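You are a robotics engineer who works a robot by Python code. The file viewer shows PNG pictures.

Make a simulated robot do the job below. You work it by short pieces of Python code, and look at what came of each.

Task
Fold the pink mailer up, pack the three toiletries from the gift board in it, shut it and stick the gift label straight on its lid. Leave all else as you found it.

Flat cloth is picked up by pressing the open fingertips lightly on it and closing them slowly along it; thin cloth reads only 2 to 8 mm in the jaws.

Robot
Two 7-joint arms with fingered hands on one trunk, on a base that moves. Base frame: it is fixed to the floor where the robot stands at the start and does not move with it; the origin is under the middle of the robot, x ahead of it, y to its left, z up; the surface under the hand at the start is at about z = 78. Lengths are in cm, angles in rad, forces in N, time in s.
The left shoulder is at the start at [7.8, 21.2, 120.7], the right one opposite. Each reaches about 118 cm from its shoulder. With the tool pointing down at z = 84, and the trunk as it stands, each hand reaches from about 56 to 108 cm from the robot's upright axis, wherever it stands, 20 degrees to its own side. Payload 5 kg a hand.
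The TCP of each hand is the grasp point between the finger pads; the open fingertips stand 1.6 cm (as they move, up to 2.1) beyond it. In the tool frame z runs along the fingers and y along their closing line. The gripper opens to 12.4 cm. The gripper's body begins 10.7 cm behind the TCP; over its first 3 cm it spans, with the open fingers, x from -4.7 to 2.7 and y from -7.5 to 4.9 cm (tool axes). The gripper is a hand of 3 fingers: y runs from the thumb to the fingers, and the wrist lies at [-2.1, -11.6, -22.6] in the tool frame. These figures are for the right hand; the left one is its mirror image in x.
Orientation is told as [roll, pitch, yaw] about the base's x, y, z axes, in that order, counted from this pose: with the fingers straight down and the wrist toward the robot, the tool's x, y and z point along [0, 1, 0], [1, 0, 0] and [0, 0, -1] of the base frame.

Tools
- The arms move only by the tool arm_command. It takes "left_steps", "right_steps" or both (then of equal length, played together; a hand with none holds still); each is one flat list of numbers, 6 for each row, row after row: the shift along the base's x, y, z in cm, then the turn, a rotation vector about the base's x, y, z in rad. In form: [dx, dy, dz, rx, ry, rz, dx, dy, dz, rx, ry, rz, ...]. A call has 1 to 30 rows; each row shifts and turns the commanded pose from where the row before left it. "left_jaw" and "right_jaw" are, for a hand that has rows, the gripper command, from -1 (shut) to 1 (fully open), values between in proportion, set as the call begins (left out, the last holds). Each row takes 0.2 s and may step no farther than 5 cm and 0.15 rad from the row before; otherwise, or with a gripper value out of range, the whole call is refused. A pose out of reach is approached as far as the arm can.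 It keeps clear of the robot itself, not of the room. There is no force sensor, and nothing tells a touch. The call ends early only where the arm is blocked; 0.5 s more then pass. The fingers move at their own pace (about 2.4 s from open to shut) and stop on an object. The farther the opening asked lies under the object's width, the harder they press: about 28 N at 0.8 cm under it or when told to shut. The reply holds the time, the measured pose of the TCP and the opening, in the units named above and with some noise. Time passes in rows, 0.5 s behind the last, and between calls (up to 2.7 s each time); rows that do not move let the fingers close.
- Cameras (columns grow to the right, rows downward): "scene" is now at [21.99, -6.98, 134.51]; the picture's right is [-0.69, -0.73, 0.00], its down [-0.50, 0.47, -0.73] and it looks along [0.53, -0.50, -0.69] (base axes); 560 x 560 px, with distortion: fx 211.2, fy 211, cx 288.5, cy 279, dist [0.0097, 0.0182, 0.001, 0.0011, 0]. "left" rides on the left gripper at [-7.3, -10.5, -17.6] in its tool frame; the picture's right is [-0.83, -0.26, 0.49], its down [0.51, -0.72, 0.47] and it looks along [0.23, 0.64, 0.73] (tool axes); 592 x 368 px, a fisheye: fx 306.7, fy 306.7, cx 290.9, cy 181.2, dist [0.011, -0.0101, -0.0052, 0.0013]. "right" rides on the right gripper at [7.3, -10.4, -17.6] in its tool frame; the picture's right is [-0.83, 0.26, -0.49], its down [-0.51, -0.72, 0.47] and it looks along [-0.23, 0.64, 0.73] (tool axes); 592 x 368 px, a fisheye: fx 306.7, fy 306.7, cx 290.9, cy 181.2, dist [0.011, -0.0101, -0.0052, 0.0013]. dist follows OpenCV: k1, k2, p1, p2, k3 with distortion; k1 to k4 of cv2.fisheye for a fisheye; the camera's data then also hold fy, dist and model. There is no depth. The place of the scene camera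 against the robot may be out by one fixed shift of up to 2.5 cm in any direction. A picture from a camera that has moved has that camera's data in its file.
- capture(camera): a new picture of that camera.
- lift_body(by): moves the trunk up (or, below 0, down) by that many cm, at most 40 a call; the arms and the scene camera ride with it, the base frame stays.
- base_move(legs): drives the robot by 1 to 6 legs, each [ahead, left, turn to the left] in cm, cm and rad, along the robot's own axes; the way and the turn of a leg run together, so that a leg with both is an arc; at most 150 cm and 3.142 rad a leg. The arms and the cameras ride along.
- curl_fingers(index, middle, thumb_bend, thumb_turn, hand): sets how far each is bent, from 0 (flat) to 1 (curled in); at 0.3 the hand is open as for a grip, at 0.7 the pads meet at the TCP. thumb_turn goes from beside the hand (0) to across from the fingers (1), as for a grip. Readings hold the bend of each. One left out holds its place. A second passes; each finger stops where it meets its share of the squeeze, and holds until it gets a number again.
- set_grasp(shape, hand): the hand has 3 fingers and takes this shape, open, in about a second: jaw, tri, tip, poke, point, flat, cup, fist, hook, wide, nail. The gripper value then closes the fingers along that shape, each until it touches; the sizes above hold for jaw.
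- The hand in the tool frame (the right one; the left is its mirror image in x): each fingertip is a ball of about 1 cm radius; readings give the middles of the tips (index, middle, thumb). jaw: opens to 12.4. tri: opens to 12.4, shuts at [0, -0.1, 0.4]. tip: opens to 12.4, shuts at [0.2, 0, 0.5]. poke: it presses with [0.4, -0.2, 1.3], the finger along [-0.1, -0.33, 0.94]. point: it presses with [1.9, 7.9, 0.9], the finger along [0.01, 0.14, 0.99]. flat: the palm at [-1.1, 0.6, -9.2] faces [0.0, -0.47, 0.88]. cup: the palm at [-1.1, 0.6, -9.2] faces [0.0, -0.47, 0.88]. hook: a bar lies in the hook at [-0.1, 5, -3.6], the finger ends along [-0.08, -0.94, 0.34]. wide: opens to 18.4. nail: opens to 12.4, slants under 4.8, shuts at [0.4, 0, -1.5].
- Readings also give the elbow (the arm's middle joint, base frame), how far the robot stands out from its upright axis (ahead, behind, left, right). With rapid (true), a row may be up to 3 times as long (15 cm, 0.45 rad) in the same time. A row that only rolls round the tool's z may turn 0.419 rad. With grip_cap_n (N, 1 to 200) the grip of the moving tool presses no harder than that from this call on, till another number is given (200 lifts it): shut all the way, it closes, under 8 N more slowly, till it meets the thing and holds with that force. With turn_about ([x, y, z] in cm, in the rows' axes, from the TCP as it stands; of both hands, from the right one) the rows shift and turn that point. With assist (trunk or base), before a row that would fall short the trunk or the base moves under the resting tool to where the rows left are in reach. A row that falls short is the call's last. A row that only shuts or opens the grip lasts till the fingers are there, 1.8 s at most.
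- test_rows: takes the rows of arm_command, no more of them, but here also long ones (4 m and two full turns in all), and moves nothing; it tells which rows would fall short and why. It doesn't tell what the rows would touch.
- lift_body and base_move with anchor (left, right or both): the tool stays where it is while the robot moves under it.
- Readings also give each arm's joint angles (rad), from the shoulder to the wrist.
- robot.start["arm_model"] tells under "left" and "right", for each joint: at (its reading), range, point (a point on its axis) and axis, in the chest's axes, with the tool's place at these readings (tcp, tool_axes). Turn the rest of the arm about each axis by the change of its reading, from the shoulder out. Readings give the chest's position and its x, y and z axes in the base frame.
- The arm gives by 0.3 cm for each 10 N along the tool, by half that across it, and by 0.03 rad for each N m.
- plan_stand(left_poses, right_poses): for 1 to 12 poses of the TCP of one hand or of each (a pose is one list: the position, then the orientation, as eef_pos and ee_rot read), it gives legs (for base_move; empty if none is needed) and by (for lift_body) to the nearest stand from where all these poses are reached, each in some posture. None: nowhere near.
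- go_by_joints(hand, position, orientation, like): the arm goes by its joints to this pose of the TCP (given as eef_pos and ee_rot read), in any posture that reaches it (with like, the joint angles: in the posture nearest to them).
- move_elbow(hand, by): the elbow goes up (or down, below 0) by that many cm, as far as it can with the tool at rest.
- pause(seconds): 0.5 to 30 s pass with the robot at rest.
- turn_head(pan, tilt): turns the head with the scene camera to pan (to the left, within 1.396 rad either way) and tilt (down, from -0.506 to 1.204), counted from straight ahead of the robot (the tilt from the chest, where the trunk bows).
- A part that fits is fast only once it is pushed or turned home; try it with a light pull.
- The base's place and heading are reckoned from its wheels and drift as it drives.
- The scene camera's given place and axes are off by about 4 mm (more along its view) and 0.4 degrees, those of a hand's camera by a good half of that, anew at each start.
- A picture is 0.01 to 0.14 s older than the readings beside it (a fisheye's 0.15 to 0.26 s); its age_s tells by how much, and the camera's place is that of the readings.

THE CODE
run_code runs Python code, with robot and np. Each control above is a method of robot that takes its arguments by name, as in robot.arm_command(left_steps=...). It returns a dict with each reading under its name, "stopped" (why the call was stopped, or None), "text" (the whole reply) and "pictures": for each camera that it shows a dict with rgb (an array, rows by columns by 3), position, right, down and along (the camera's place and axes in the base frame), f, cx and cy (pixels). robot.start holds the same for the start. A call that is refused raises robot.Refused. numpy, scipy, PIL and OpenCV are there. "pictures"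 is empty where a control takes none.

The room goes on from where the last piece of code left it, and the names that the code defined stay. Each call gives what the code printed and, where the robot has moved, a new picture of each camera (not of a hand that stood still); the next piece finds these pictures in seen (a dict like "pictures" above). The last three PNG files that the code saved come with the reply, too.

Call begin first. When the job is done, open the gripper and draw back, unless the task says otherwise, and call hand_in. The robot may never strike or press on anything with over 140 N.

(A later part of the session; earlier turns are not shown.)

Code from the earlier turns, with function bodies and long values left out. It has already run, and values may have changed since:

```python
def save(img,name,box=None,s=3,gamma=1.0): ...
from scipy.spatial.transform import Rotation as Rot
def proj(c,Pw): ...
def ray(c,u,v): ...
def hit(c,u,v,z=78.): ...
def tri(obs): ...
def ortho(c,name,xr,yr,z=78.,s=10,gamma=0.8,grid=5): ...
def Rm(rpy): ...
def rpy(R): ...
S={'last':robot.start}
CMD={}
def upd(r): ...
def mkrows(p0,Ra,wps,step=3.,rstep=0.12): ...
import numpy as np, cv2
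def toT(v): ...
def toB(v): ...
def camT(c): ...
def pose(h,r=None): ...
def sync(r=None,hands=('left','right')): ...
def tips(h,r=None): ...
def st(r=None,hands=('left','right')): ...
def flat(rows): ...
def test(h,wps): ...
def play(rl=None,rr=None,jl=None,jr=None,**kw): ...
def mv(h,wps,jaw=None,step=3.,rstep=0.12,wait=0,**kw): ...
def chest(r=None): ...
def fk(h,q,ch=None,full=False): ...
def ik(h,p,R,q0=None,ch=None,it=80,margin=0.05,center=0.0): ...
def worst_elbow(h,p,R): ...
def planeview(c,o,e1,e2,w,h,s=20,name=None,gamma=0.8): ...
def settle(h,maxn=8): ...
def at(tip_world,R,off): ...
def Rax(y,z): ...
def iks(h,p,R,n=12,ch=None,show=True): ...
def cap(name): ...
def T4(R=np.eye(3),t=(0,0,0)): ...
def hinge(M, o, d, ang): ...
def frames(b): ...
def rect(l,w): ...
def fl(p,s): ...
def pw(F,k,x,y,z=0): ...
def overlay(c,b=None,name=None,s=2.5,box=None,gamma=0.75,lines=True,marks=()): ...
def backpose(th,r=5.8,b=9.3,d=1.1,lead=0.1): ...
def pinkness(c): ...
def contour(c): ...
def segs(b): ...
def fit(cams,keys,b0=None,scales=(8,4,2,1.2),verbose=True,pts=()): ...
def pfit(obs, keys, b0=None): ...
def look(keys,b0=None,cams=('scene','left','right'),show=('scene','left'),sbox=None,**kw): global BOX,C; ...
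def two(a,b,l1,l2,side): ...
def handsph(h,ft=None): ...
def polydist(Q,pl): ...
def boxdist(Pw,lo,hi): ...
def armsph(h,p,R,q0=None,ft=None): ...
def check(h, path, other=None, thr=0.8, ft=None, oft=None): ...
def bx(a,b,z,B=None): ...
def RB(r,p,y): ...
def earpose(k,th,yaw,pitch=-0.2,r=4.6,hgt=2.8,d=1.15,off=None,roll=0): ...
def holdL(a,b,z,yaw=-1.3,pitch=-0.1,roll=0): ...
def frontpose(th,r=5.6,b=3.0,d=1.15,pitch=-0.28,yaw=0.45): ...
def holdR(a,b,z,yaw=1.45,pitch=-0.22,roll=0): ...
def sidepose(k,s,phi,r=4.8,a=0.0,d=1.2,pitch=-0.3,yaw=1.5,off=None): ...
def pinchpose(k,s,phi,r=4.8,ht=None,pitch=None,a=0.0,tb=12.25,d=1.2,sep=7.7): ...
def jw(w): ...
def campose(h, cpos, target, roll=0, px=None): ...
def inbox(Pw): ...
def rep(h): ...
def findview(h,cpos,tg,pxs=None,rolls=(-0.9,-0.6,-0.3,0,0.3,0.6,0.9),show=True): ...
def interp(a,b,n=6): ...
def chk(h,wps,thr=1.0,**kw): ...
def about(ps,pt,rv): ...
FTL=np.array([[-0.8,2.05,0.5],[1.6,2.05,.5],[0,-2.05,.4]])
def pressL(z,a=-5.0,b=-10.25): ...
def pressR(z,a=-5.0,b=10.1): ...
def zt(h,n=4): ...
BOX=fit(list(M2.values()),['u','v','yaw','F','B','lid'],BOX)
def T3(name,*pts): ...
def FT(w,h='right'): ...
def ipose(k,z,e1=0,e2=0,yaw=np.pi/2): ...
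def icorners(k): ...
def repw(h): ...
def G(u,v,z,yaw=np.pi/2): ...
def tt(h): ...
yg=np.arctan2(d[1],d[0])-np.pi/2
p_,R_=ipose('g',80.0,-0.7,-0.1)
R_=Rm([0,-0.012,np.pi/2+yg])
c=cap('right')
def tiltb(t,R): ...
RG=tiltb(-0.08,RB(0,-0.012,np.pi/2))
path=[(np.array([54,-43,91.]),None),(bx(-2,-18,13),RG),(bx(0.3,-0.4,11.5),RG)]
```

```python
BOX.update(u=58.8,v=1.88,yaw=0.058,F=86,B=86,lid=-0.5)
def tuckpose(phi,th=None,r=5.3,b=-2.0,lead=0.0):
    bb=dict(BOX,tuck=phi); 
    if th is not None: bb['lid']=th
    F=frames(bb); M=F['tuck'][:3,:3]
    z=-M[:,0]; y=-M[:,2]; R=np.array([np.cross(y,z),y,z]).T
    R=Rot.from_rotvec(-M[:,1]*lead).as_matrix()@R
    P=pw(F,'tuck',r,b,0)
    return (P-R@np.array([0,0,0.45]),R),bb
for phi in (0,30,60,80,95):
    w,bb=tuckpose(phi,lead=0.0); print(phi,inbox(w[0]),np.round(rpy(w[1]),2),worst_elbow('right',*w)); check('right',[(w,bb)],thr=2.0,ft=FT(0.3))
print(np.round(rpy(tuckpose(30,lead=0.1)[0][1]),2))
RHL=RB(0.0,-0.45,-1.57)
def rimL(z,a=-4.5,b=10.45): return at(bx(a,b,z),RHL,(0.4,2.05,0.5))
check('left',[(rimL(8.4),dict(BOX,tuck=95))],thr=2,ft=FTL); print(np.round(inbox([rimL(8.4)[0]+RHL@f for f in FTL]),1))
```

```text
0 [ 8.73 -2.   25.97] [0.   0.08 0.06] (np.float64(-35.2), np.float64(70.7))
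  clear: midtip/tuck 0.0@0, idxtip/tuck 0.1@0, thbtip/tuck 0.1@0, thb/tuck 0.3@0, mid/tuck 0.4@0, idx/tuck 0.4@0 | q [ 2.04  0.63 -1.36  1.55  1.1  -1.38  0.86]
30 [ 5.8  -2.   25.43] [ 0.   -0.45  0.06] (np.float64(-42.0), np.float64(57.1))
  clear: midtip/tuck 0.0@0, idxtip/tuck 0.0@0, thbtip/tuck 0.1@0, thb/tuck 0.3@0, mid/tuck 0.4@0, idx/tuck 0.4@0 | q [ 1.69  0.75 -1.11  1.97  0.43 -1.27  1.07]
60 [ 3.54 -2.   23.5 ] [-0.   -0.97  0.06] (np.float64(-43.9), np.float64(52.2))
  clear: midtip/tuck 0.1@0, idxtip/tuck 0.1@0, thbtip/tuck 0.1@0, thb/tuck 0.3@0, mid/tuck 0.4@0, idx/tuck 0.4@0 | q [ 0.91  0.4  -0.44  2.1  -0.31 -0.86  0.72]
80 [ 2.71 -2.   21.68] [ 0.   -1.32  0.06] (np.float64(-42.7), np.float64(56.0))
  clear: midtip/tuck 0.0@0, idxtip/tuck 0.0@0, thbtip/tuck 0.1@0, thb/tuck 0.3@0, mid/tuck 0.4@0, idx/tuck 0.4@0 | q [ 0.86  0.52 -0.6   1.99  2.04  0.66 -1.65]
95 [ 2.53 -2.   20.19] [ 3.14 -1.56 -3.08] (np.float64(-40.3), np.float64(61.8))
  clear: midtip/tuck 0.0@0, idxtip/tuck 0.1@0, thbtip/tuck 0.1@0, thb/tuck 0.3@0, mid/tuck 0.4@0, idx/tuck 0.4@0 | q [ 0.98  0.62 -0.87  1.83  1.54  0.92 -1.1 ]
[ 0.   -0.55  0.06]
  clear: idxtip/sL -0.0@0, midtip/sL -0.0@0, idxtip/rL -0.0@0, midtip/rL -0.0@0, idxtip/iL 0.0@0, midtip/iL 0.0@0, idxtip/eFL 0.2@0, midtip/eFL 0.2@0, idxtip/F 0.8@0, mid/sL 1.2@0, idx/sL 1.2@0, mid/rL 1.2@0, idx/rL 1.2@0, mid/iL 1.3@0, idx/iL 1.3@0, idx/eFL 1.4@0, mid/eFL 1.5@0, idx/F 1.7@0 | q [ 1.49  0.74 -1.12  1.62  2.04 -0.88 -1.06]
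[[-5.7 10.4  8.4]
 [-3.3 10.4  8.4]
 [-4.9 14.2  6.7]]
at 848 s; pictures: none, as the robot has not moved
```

```python
def tuckpose(phi,th=None,r=5.3,b=-2.0,lead=0.0,lean=0.0):
    bb=dict(BOX,tuck=phi); 
    if th is not None: bb['lid']=th
    F=frames(bb); M=F['tuck'][:3,:3]
    z=-M[:,0]; y=-M[:,2]; R=np.array([np.cross(y,z),y,z]).T
    R=Rot.from_rotvec(-M[:,1]*lead).as_matrix()@Rot.from_rotvec(y*lean).as_matrix()@R
    P=pw(F,'tuck',r,b,0)
    return (P-R@np.array([0,0,0.45]),R),bb
for lean in (-0.5,-0.25,0,0.25,0.5):
    q=S['last']['right_joint angles']; print('lean',lean)
    for phi in range(0,101,10):
        w,bb=tuckpose(phi,lean=lean)
        q,e,er,pts=ik('right',w[0],w[1],q)
        if phi%20==0: print('  ',phi,np.round(q,2),round(e,2),np.round(pts[3]),np.round(w[0]+w[1]@np.array([-2.1,-11.6,-22.6])))
```

```text
lean -0.5
   0 [ 2.06  0.46 -1.43  1.52  0.8  -1.69  0.71] 0.02 [ 32. -27. 120.] [ 57.   9. 126.]
   20 [ 2.02  0.56 -1.49  1.8   0.5  -1.65  0.98] 0.01 [ 30. -32. 118.] [ 48.   8. 121.]
   40 [ 1.97  0.62 -1.59  1.96  0.1  -1.68  1.23] 0.01 [ 29. -34. 116.] [ 42.   8. 113.]
   60 [ 1.89  0.62 -1.72  2.   -0.33 -1.76  1.45] 0.01 [ 28. -34. 112.] [ 38.   8. 104.]
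   80 [ 1.81  0.58 -1.84  1.9  -0.72 -1.88  1.64] 0.01 [ 28. -33. 108.] [38.  8. 94.]
   100 [ 1.64  0.52 -1.78  1.68 -1.12 -1.95  1.79] 0.01 [ 27. -30. 101.] [41.  8. 84.]
lean -0.25
   0 [ 2.06  0.54 -1.39  1.54  0.96 -1.55  0.8 ] 0.01 [ 31. -31. 120.] [ 58.   3. 127.]
   20 [ 2.01  0.66 -1.44  1.84  0.61 -1.45  1.06] 0.01 [ 28. -36. 118.] [ 48.   3. 122.]
   40 [ 1.92  0.73 -1.51  2.02  0.16 -1.44  1.31] 0.01 [ 25. -39. 115.] [ 41.   3. 115.]
   60 [ 1.8   0.75 -1.6   2.07 -0.36 -1.48  1.53] 0.01 [ 24. -40. 110.] [ 37.   2. 105.]
   80 [ 1.69  0.72 -1.69  1.97 -0.85 -1.57  1.75] 0.01 [ 23. -38. 105.] [37.  2. 94.]
   100 [ 1.61  0.63 -1.74  1.74 -1.22 -1.72  1.95] 0.01 [ 24. -35. 101.] [40.  2. 84.]
lean 0
   0 [ 2.04  0.63 -1.36  1.55  1.1  -1.38  0.86] 0.02 [ 29. -35. 120.] [ 58.  -2. 128.]
   20 [ 1.98  0.76 -1.39  1.86  0.72 -1.23  1.12] 0.01 [ 25. -40. 117.] [ 49.  -3. 123.]
   40 [ 1.85  0.84 -1.42  2.04  0.2  -1.16  1.38] 0.01 [ 22. -43. 113.] [ 41.  -3. 115.]
   60 [ 1.67  0.87 -1.44  2.1  -0.39 -1.16  1.62] 0.01 [ 19. -44. 107.] [ 37.  -3. 105.]
   80 [ 1.5   0.83 -1.46  1.99 -0.97 -1.21  1.89] 0.01 [ 17. -42. 102.] [37. -3. 94.]
   100 [ 1.42  0.74 -1.49  1.76 -1.44 -1.37  2.15] 0.01 [ 18. -39.  98.] [40. -3. 84.]
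lean 0.25
   0 [ 2.02  0.71 -1.35  1.56  1.25 -1.19  0.9 ] 0.01 [ 26. -38. 119.] [ 58.  -8. 126.]
   20 [ 1.94  0.85 -1.36  1.85  0.84 -0.98  1.15] 0.01 [ 22. -43. 116.] [ 49.  -8. 121.]
   40 [ 1.76  0.93 -1.32  2.02  0.26 -0.86  1.43] 0.01 [ 18. -46. 111.] [ 42.  -9. 114.]
   60 [ 1.48  0.93 -1.21  2.06 -0.42 -0.8   1.72] 0.0 [ 14. -46. 104.] [ 39.  -9. 104.]
   80 [ 1.23  0.86 -1.1   1.96 -1.16 -0.79  2.09] 0.0 [ 11. -44.  96.] [39. -9. 94.]
   100 [ 1.17  0.76 -1.12  1.73 -1.76 -1.    2.46] 0.03 [ 11. -40.  92.] [42. -9. 84.]
lean 0.5
   0 [ 1.98  0.78 -1.35  1.56  1.42 -0.99  0.91] 0.0 [ 24. -41. 118.] [ 58. -13. 124.]
   20 [ 1.89  0.91 -1.35  1.81  1.   -0.72  1.13] 0.01 [ 19. -45. 115.] [ 50. -14. 119.]
   40 [ 1.64  0.97 -1.21  1.96  0.35 -0.55  1.44] 0.01 [ 15. -47. 109.] [ 44. -14. 112.]
   60 [ 1.21  0.9  -0.86  1.98 -0.37 -0.4   1.68] 0.0 [ 10. -45.  97.] [ 41. -14. 103.]
   80 [ 0.75  0.39 -0.23  1.88 -1.09  0.13  1.75] 0.01 [  2. -27.  78.] [ 41. -14.  93.]
   100 [ 0.74 -0.07  0.17  1.66 -0.94  0.79  1.17] 0.0 [ 2. -6. 75.] [ 45. -14.  84.]
at 848 s; pictures: none, as the robot has not moved
```

```python
def rimL(z,a=-3.8,b=10.6): return at(bx(a,b,z),RHL,(0.4,2.05,0.5))
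mv('left',[(CMD['left'][0]+np.array([0,0,4]),None)],jaw=jw(2.1),step=2)
chk('left',[rimL(12),rimL(9.5)],thr=1.5,ft=FTL)
mv('left',[rimL(12)],step=2); settle('left'); mv('left',[rimL(9.3)],step=1); rep('left')
mv('right',[(bx(-4,-16,24),RB(0,0,0.7))],step=3)
upd(robot.set_grasp(shape='jaw',hand='right'))
w0,_=tuckpose(0); wa=(w0[0]+np.array([0.3,0,4.5]),w0[1])
pth=[(bx(-1,-6,33),w0[1]),wa]
mv('right',[tuple(CMD['right'])],jaw=jw(4.0),grip_cap_n=200); settle('right')
chk('right',pth,thr=2.0)
mv('right',pth,step=2.5); upd(robot.pause(seconds=0.7)); rep('right')
look(['u','v','yaw','lid','tuck'],show=('scene','left','right'))
```

```text
clear: midtip/sL 1.1@11, idxtip/sL 1.1@11, midtip/rL 1.1@11, idxtip/rL 1.1@11, midtip/iL 1.1@11, idxtip/iL 1.1@11, idxtip/eFL 1.3@11, midtip/eFL 1.4@11 | q [ 1.45  0.71 -1.02  1.6   1.98 -0.94 -1.03]
1.91 [[-5.47, 10.52, 9.32], [-3.07, 10.56, 9.29], [-4.54, 14.28, 7.66]] [-0.41 -0.16  0.02] [-0.004 -0.006 -0.   ]
  clear:  | q [ 2.07  0.61 -1.31  1.52  1.13 -1.43  0.83]
4.14 [[12.03, -1.22, 29.77], [12.02, -3.67, 29.76], [6.02, -2.13, 30.52]] [ 0.07 -0.12  0.06] [ 0.001  0.004 -0.   ]
{'u': 58.8, 'v': 1.75, 'yaw': 0.062, 'lid': -1.45, 'tuck': 0.64} n 953 med 0.72
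at 865 s; pictures: scene, right, left, a.png, b.png, c.png
```

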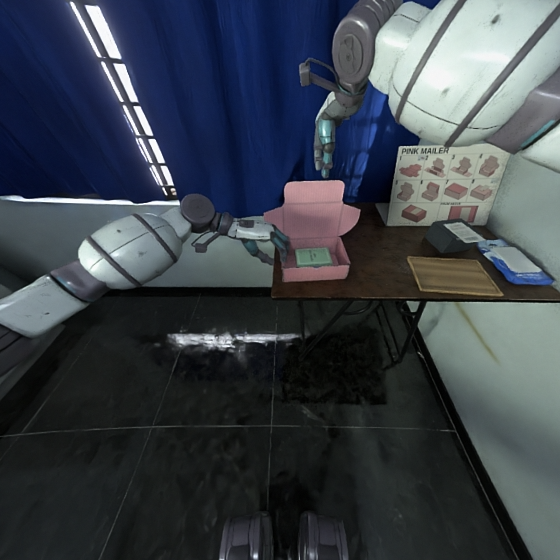

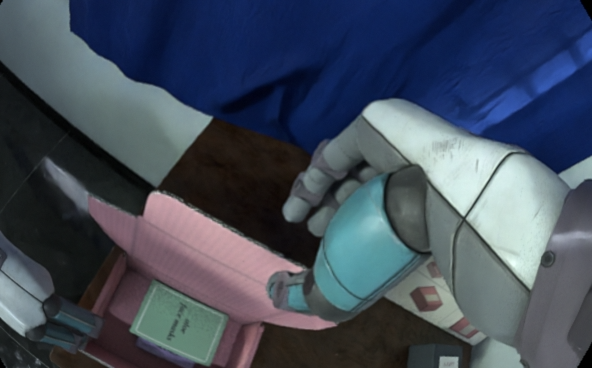

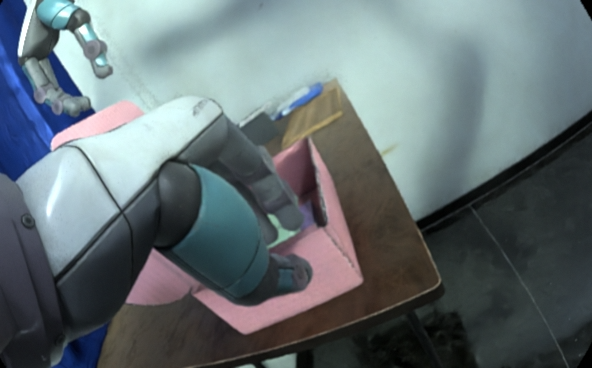

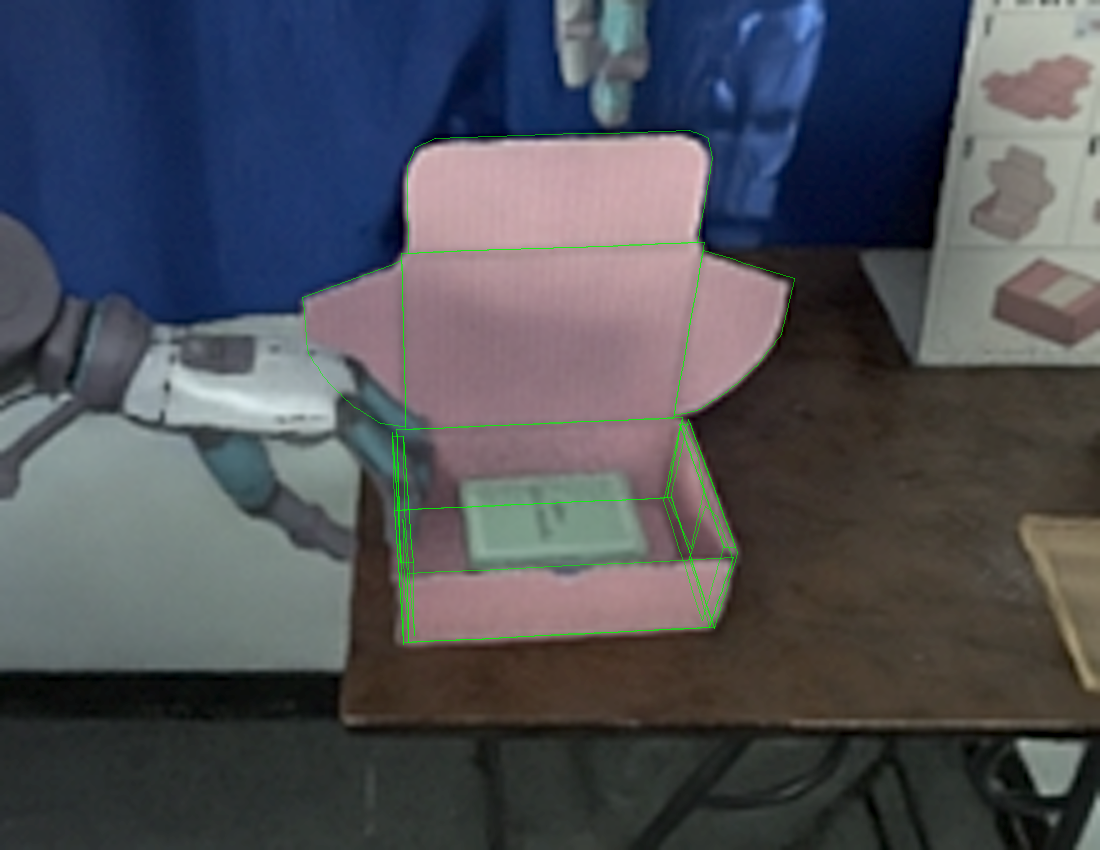

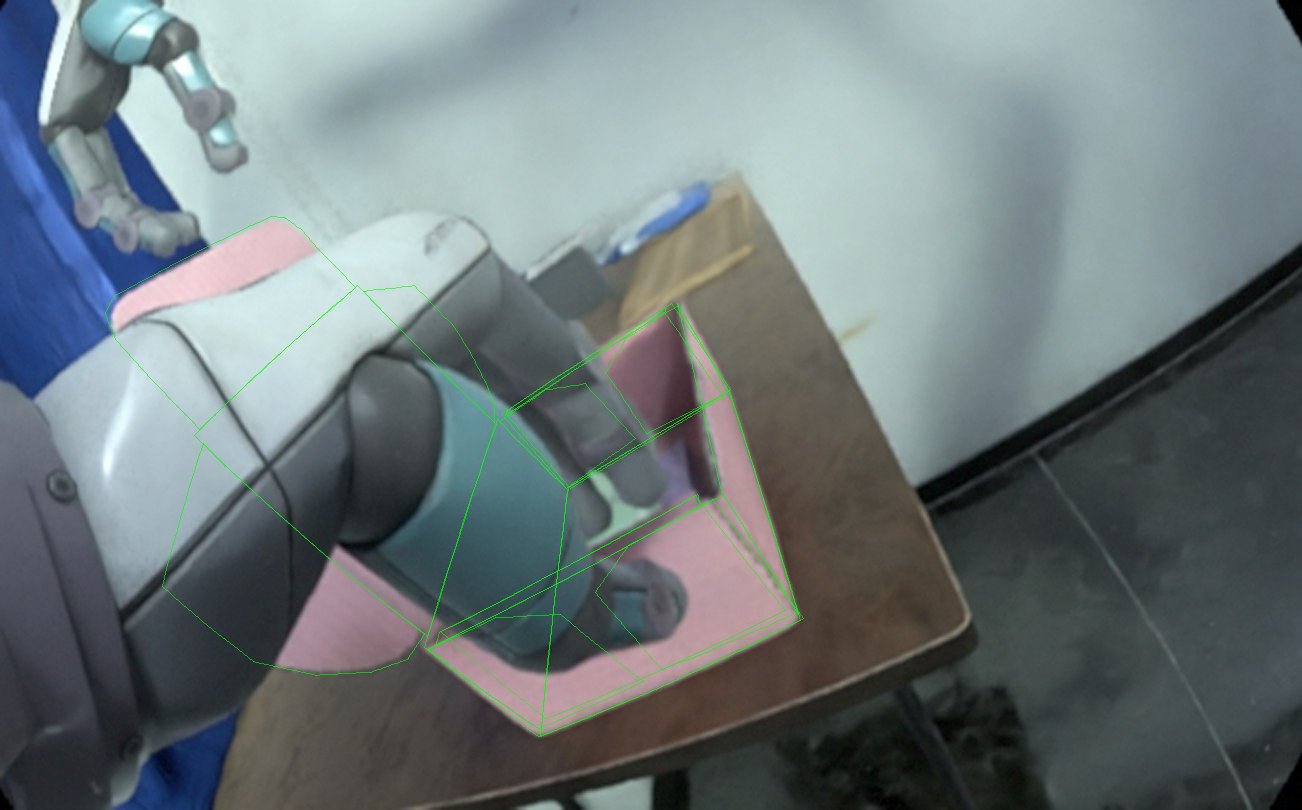

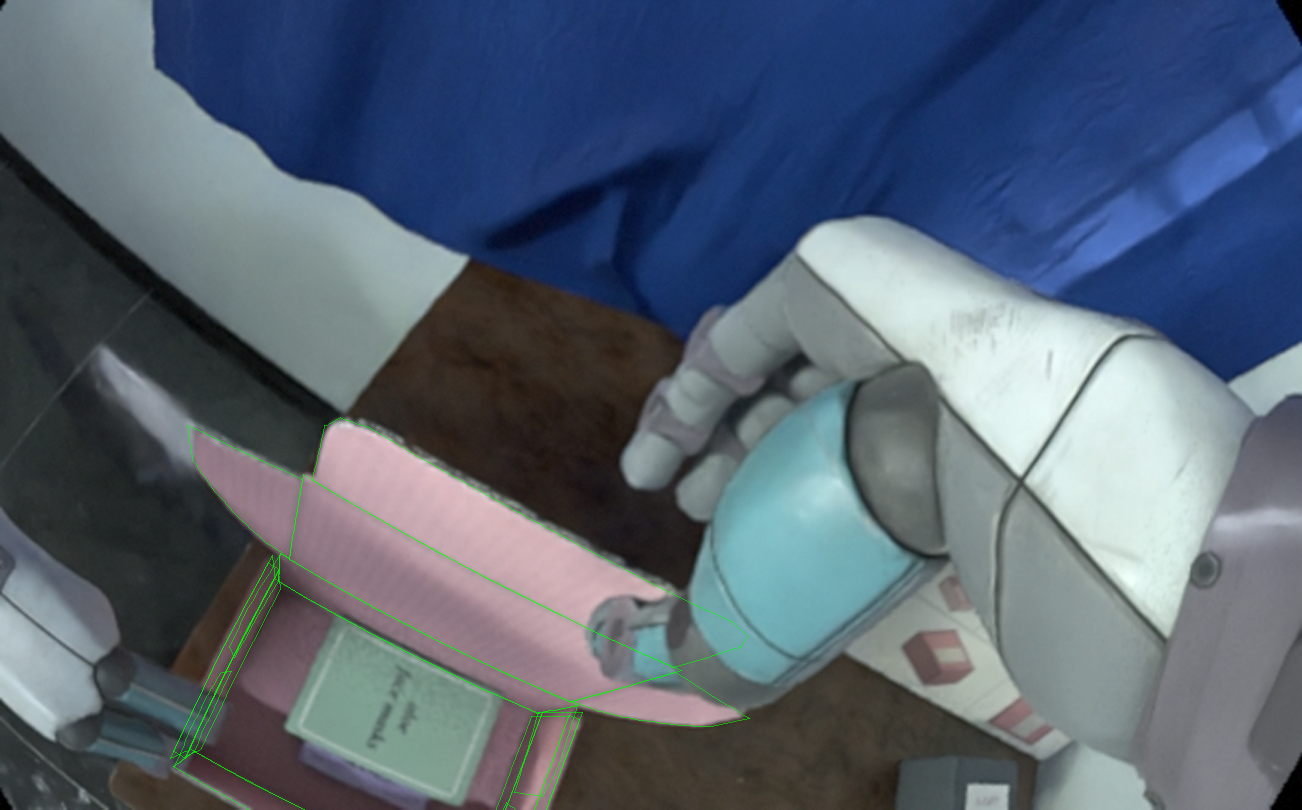

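```python
BOX.update(u=58.8,v=1.82,yaw=0.06,lid=-1.2,tuck=0)
for z in (8.6,8.2,7.85):
    mv('left',[rimL(z,b=10.65)],step=0.2); rep('left')
w0,_=tuckpose(0,r=5.0)
mv('right',[w0],step=1.2); rep('right')
mv('right',[w0],jaw=-1,grip_cap_n=200,wait=3); settle('right'); rep('right')
mv('right',[tuckpose(p,r=5.0,lead=0.06)[0] for p in (5,10,20,30,40)],step=0.5,rstep=0.06); upd(robot.pause(seconds=0.5)); rep('right'); rep('left')
B_=dict(BOX)
look(['u','v','yaw','lid','tuck'],b0=dict(tuck=40),show=('scene','left','right'))
```

```text
1.93 [[-5.34, 10.61, 8.75], [-2.94, 10.65, 8.73], [-4.41, 14.37, 7.09]] [-0.29 -0.11  0.15] [-0.003 -0.007  0.001]
2.09 [[-5.52, 10.46, 8.47], [-3.14, 10.44, 8.54], [-4.6, 14.22, 6.81]] [-0.47 -0.27  0.27] [-0.002 -0.004  0.002]
2.02 [[-5.49, 10.64, 8.6], [-3.01, 10.53, 8.7], [-4.56, 14.4, 6.92]] [-0.44 -0.09  0.74] [-0.008 -0.007  0.001]
4.14 [[11.77, -0.93, 24.94], [11.75, -3.38, 24.94], [5.77, -1.82, 25.74]] [-0.1   0.15  0.07] [-0.004 -0.002 -0.003]
0.0 [[9.45, -1.11, 25.25], [9.46, -3.28, 25.04], [7.77, -1.82, 25.43]] [-0.1   0.17  0.02] [ 0.001 -0.005 -0.   ]
0.0 [[6.31, -1.11, 25.47], [6.29, -3.27, 25.5], [4.77, -1.84, 24.71]] [0.06 0.19 0.69] [-0.004 -0.005  0.003]
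1.93 [[-5.4, 10.59, 8.76], [-3.06, 10.56, 8.77], [-4.47, 14.34, 7.08]] [-0.35 -0.14  0.9 ] [-0.007 -0.009  0.002]
{'u': 58.74, 'v': 1.76, 'yaw': 0.06, 'lid': 4.23, 'tuck': 21.79} n 857 med 0.69
at 878 s; pictures: scene, right, left, a.png, b.png, c.png
```

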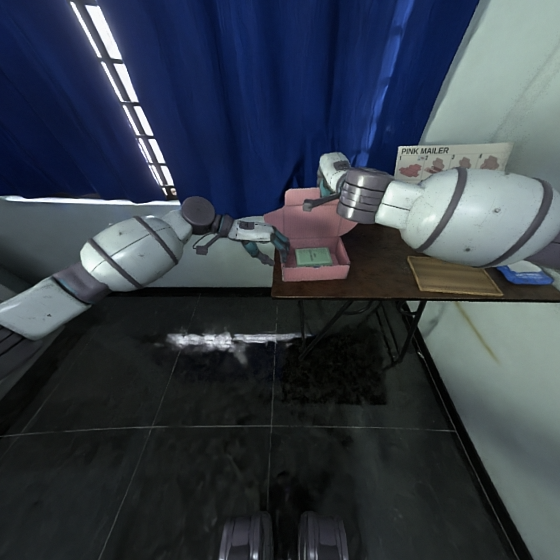

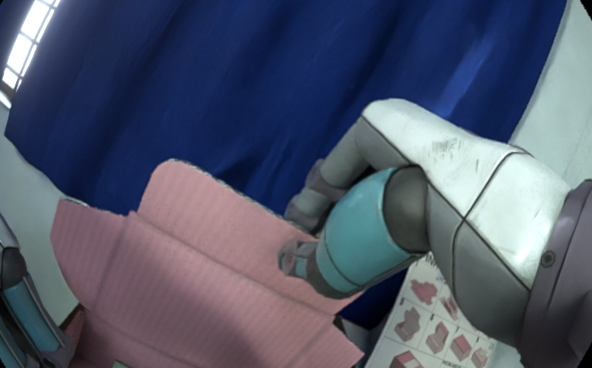

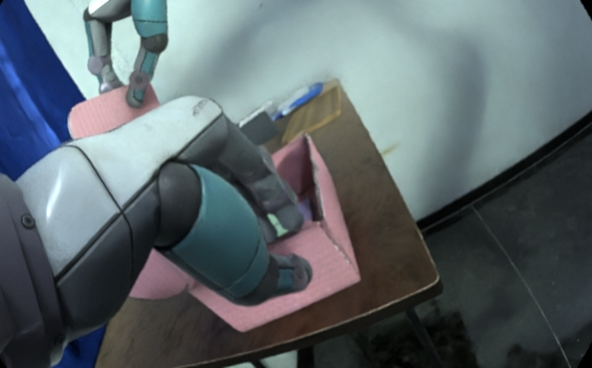

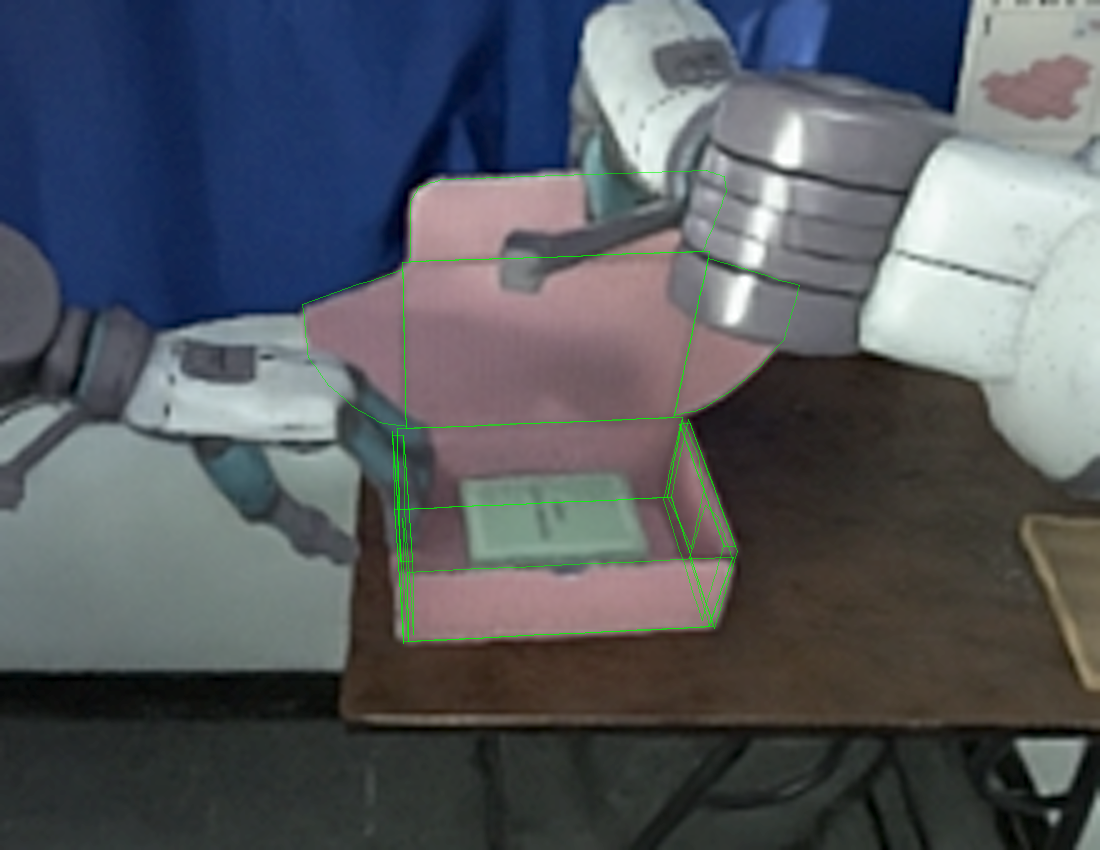

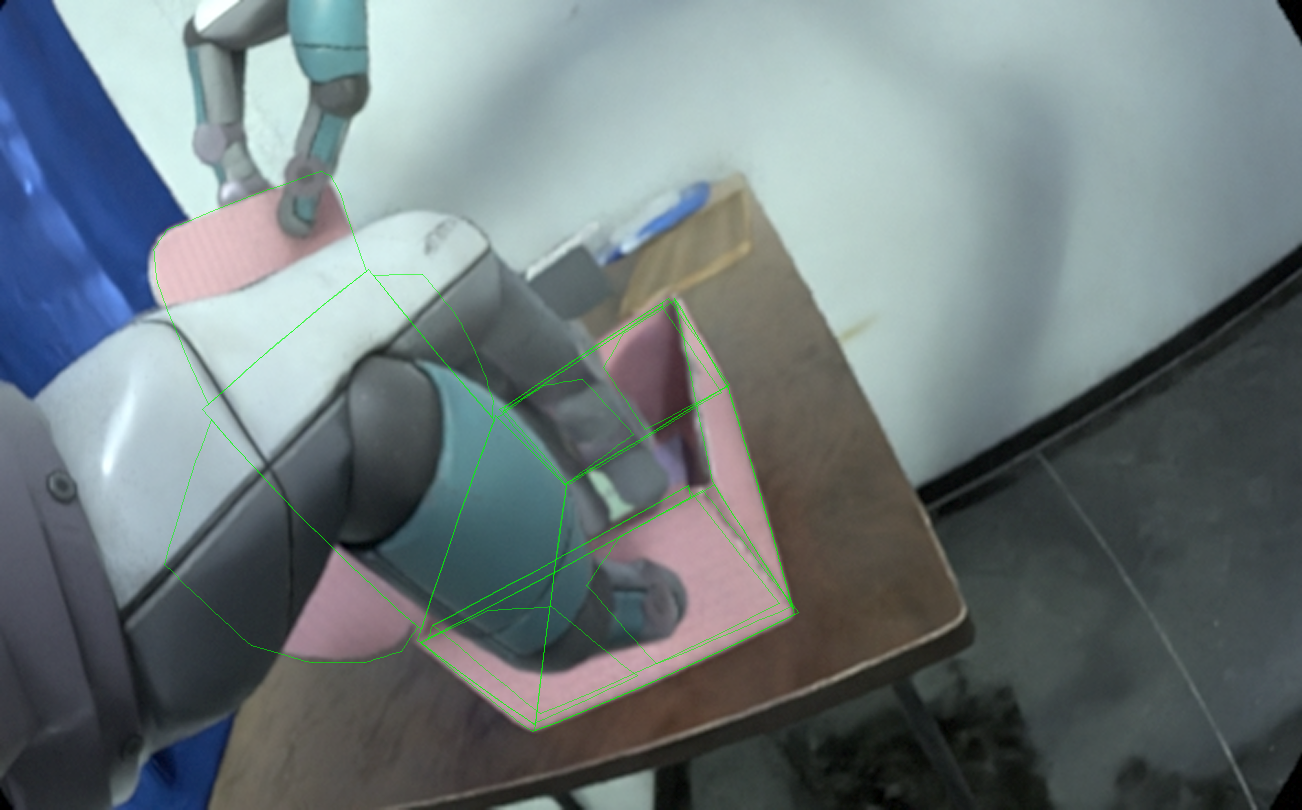

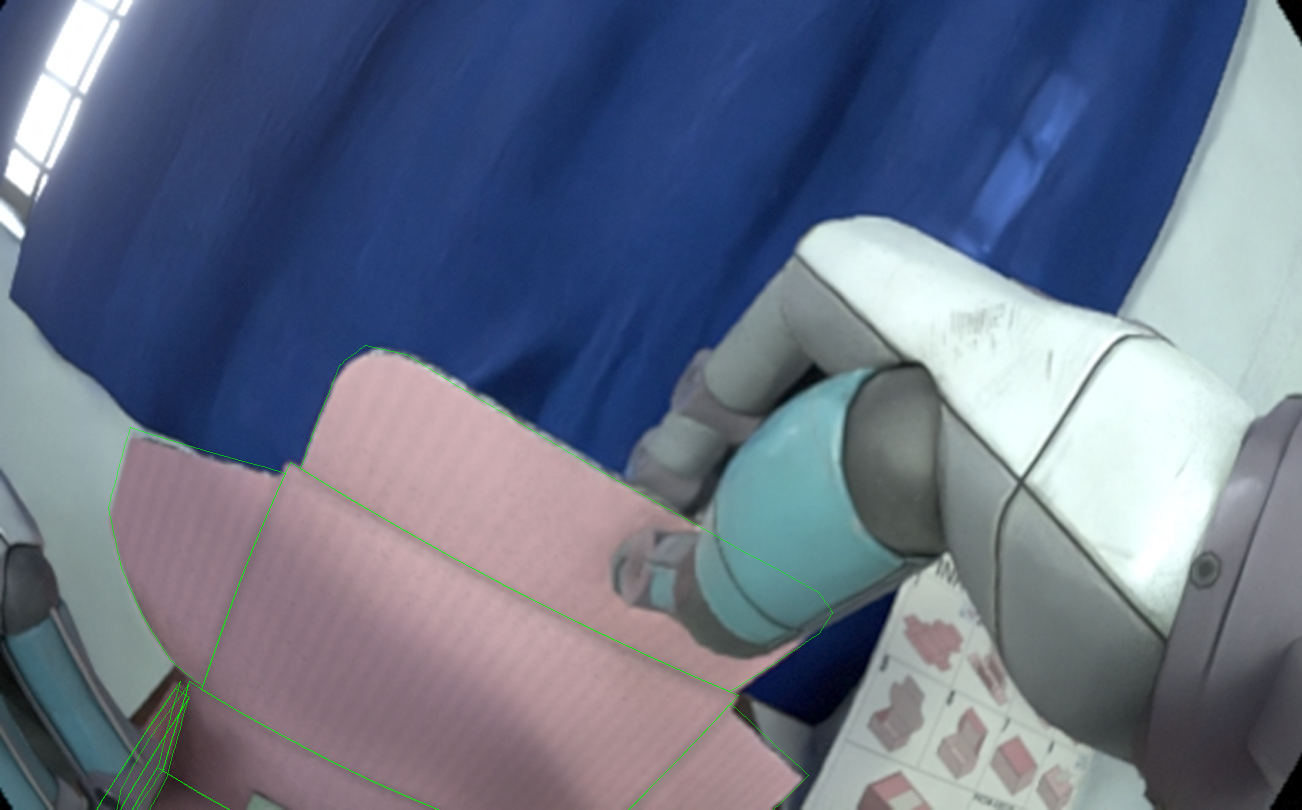

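```python
BOX.update(u=58.78,v=1.8,yaw=0.06,lid=-1.2)
for p in (50,58,65):
    mv('right',[tuckpose(p,r=5.0,lead=0.03)[0]],step=0.4,rstep=0.05); rep('right')
upd(robot.pause(seconds=0.5)); rep('left')
look(['u','v','yaw','lid','tuck'],b0=dict(tuck=58,lid=2),show=('scene','left','right'))
```

```text
0.0 [[5.59, -1.07, 25.11], [5.57, -3.64, 25.05], [4.23, -1.92, 24.08]] [0.08 0.23 0.8 ] [-0.004 -0.     0.005]
0.0 [[4.98, -1.12, 24.57], [4.92, -3.68, 24.66], [3.81, -1.95, 23.43]] [0.04 0.19 0.79] [-0.    -0.005  0.004]
0.0 [[4.57, -1.2, 23.83], [4.59, -3.58, 23.89], [3.45, -2.01, 22.48]] [0.03 0.12 0.51] [-0.007 -0.005  0.004]
1.95 [[-5.4, 10.63, 8.74], [-2.97, 10.55, 8.74], [-4.47, 14.39, 7.06]] [-0.38 -0.11  0.88] [-0.008 -0.009  0.003]
{'u': 58.7, 'v': 1.81, 'yaw': 0.057, 'lid': -2.22, 'tuck': 64.49} n 748 med 0.7
at 882 s; pictures: scene, right, a.png, b.png, c.png
```

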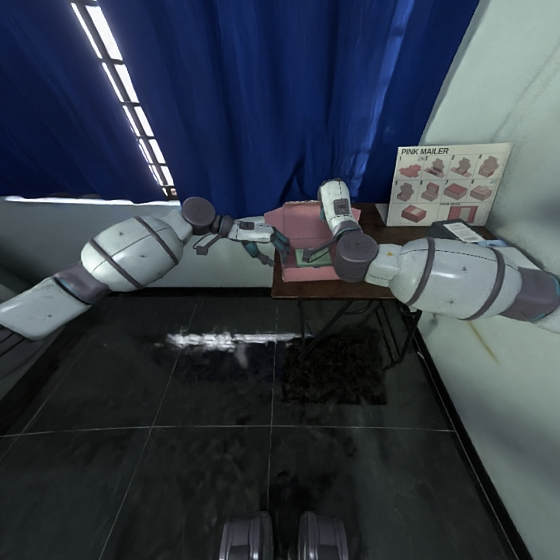

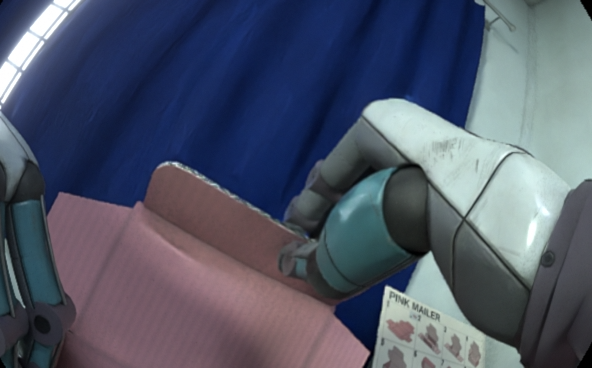

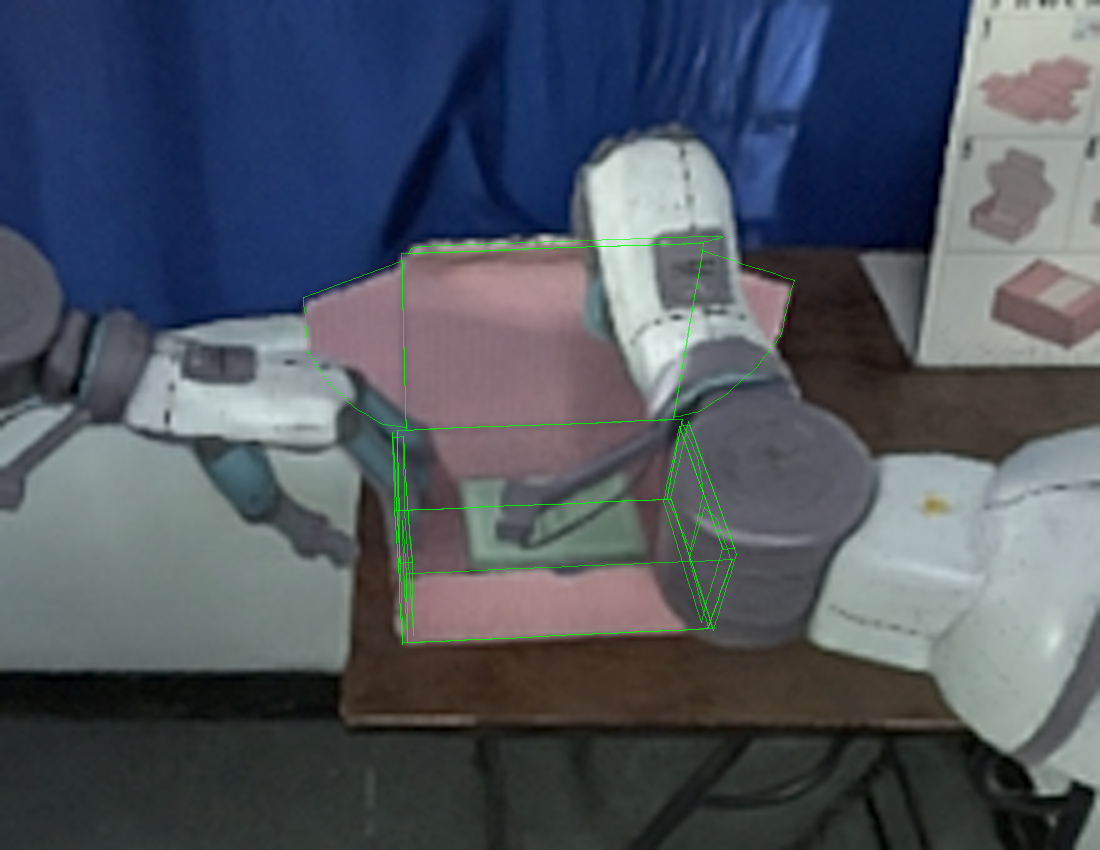

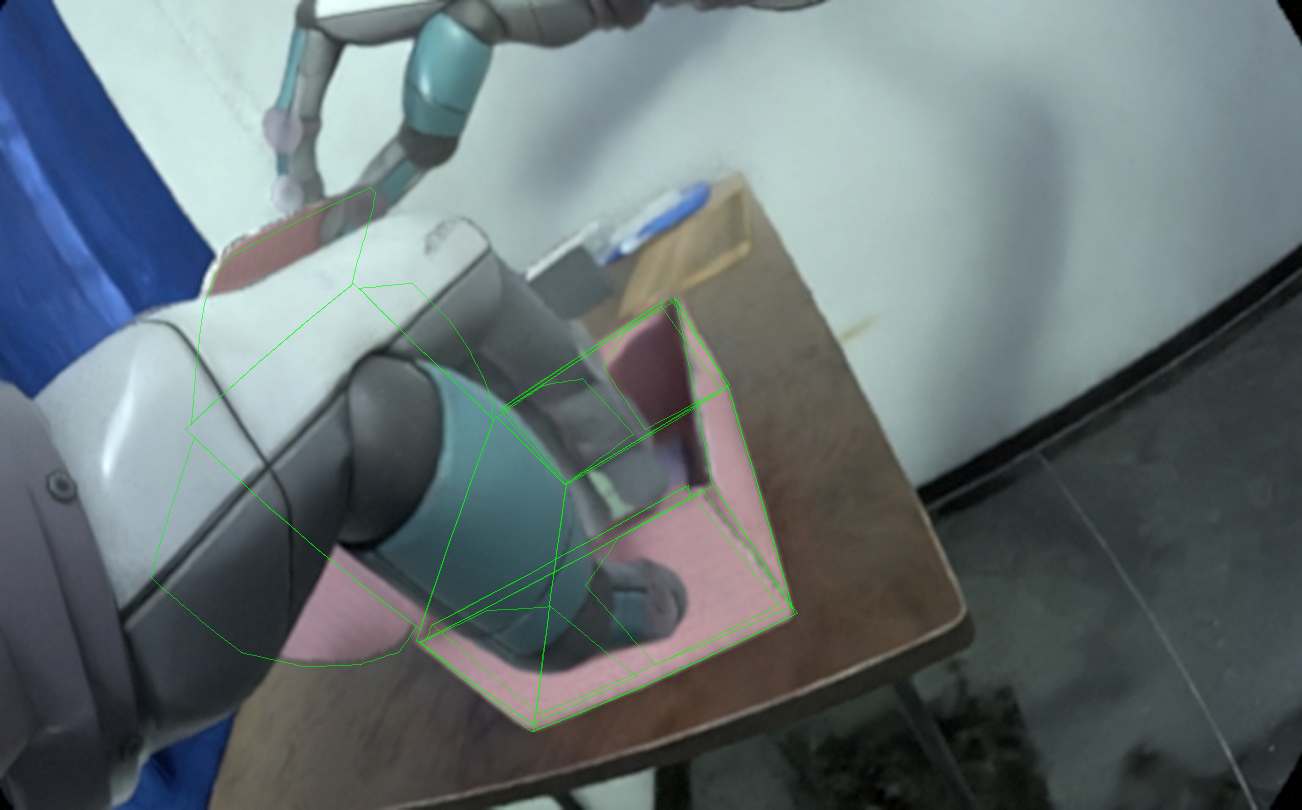

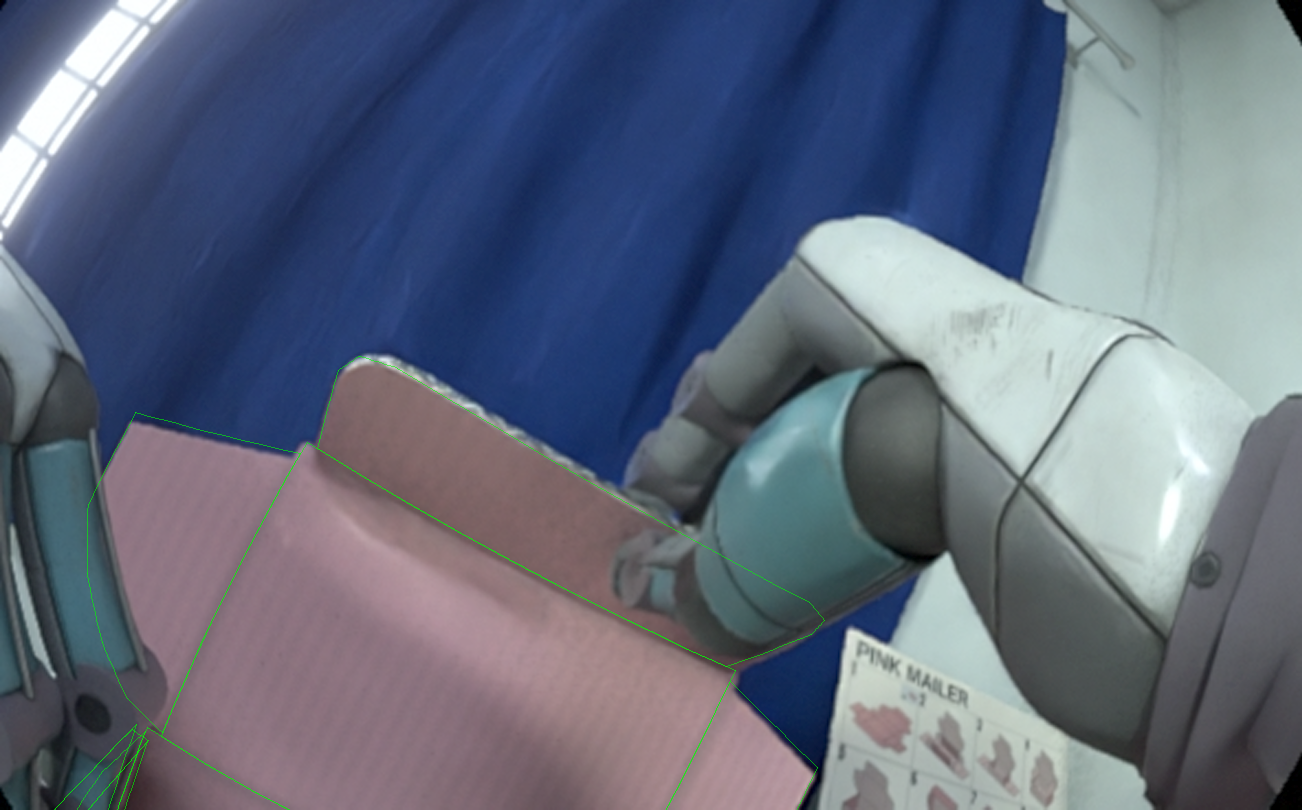

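```python
BOX.update(u=58.78,v=1.8,yaw=0.06,lid=-1.2)
for p,ld in ((73,0.0),(80,-0.02),(87,-0.04),(93,-0.05)):
    mv('right',[tuckpose(p,r=5.0,lead=ld)[0]],step=0.4,rstep=0.05); rep('right')
upd(robot.pause(seconds=0.5)); rep('left'); st()
look(['u','v','yaw','lid','tuck'],b0=dict(tuck=90,lid=-1),show=('scene','left','right'))
```

```text
0.0 [[4.19, -1.21, 23.22], [4.2, -3.43, 23.32], [3.22, -2.02, 21.75]] [0.03 0.11 0.48] [-0.006 -0.003  0.005]
0.0 [[3.88, -1.13, 22.73], [3.88, -3.35, 22.83], [3.07, -1.94, 21.17]] [-0.02  0.18  0.53] [-0.007 -0.006  0.006]
0.0 [[3.6, -1.19, 22.07], [3.58, -3.4, 22.17], [2.95, -2.0, 20.43]] [-0.11  0.12  0.45] [-0.005 -0.006  0.002]
0.0 [[3.56, -1.16, 21.52], [3.53, -3.38, 21.61], [3.06, -1.97, 19.83]] [-0.04  0.15  0.4 ] [-0.007 -0.001  0.004]
1.99 [[-5.39, 10.63, 8.71], [-3.04, 10.73, 8.71], [-4.46, 14.38, 7.03]] [-0.36 -0.12  0.85] [-0.008 -0.008  0.004]
left p [53.48 14.14 86.36] rpy [ 0.008 -0.458 -1.512] w 1.99 err [-0.36 -0.12  0.85] [-0.008 -0.008  0.004] 
   q [1.414, 0.707, -0.997, 1.607, 1.96, -0.942, -1.042] el [19. 61. 99.] bend [0.63, 0.63, 0.64, 1.0] 
   tips [[52.77, 12.08, 86.81], [55.11, 12.33, 86.81], [53.46, 15.89, 85.13]]
right p [61.82  0.14 98.94] rpy [-0.077 -1.483  0.14 ] w 0.0 err [-0.06  0.16  0.38] [-0.007 -0.001  0.003] 
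   q [1.445, 0.791, -1.463, 1.885, -1.222, -1.251, 2.019] el [ 17. -41.  99.] bend [0.7, 0.71, 0.69, 1.0] 
   tips [[62.38, 0.86, 99.6], [62.49, -1.36, 99.69], [61.93, 0.02, 97.91]]
{'u': 58.69, 'v': 1.78, 'yaw': 0.05, 'lid': -3.77, 'tuck': 93.89} n 722 med 0.76
at 887 s; pictures: scene, right, a.png, b.png, c.png
```

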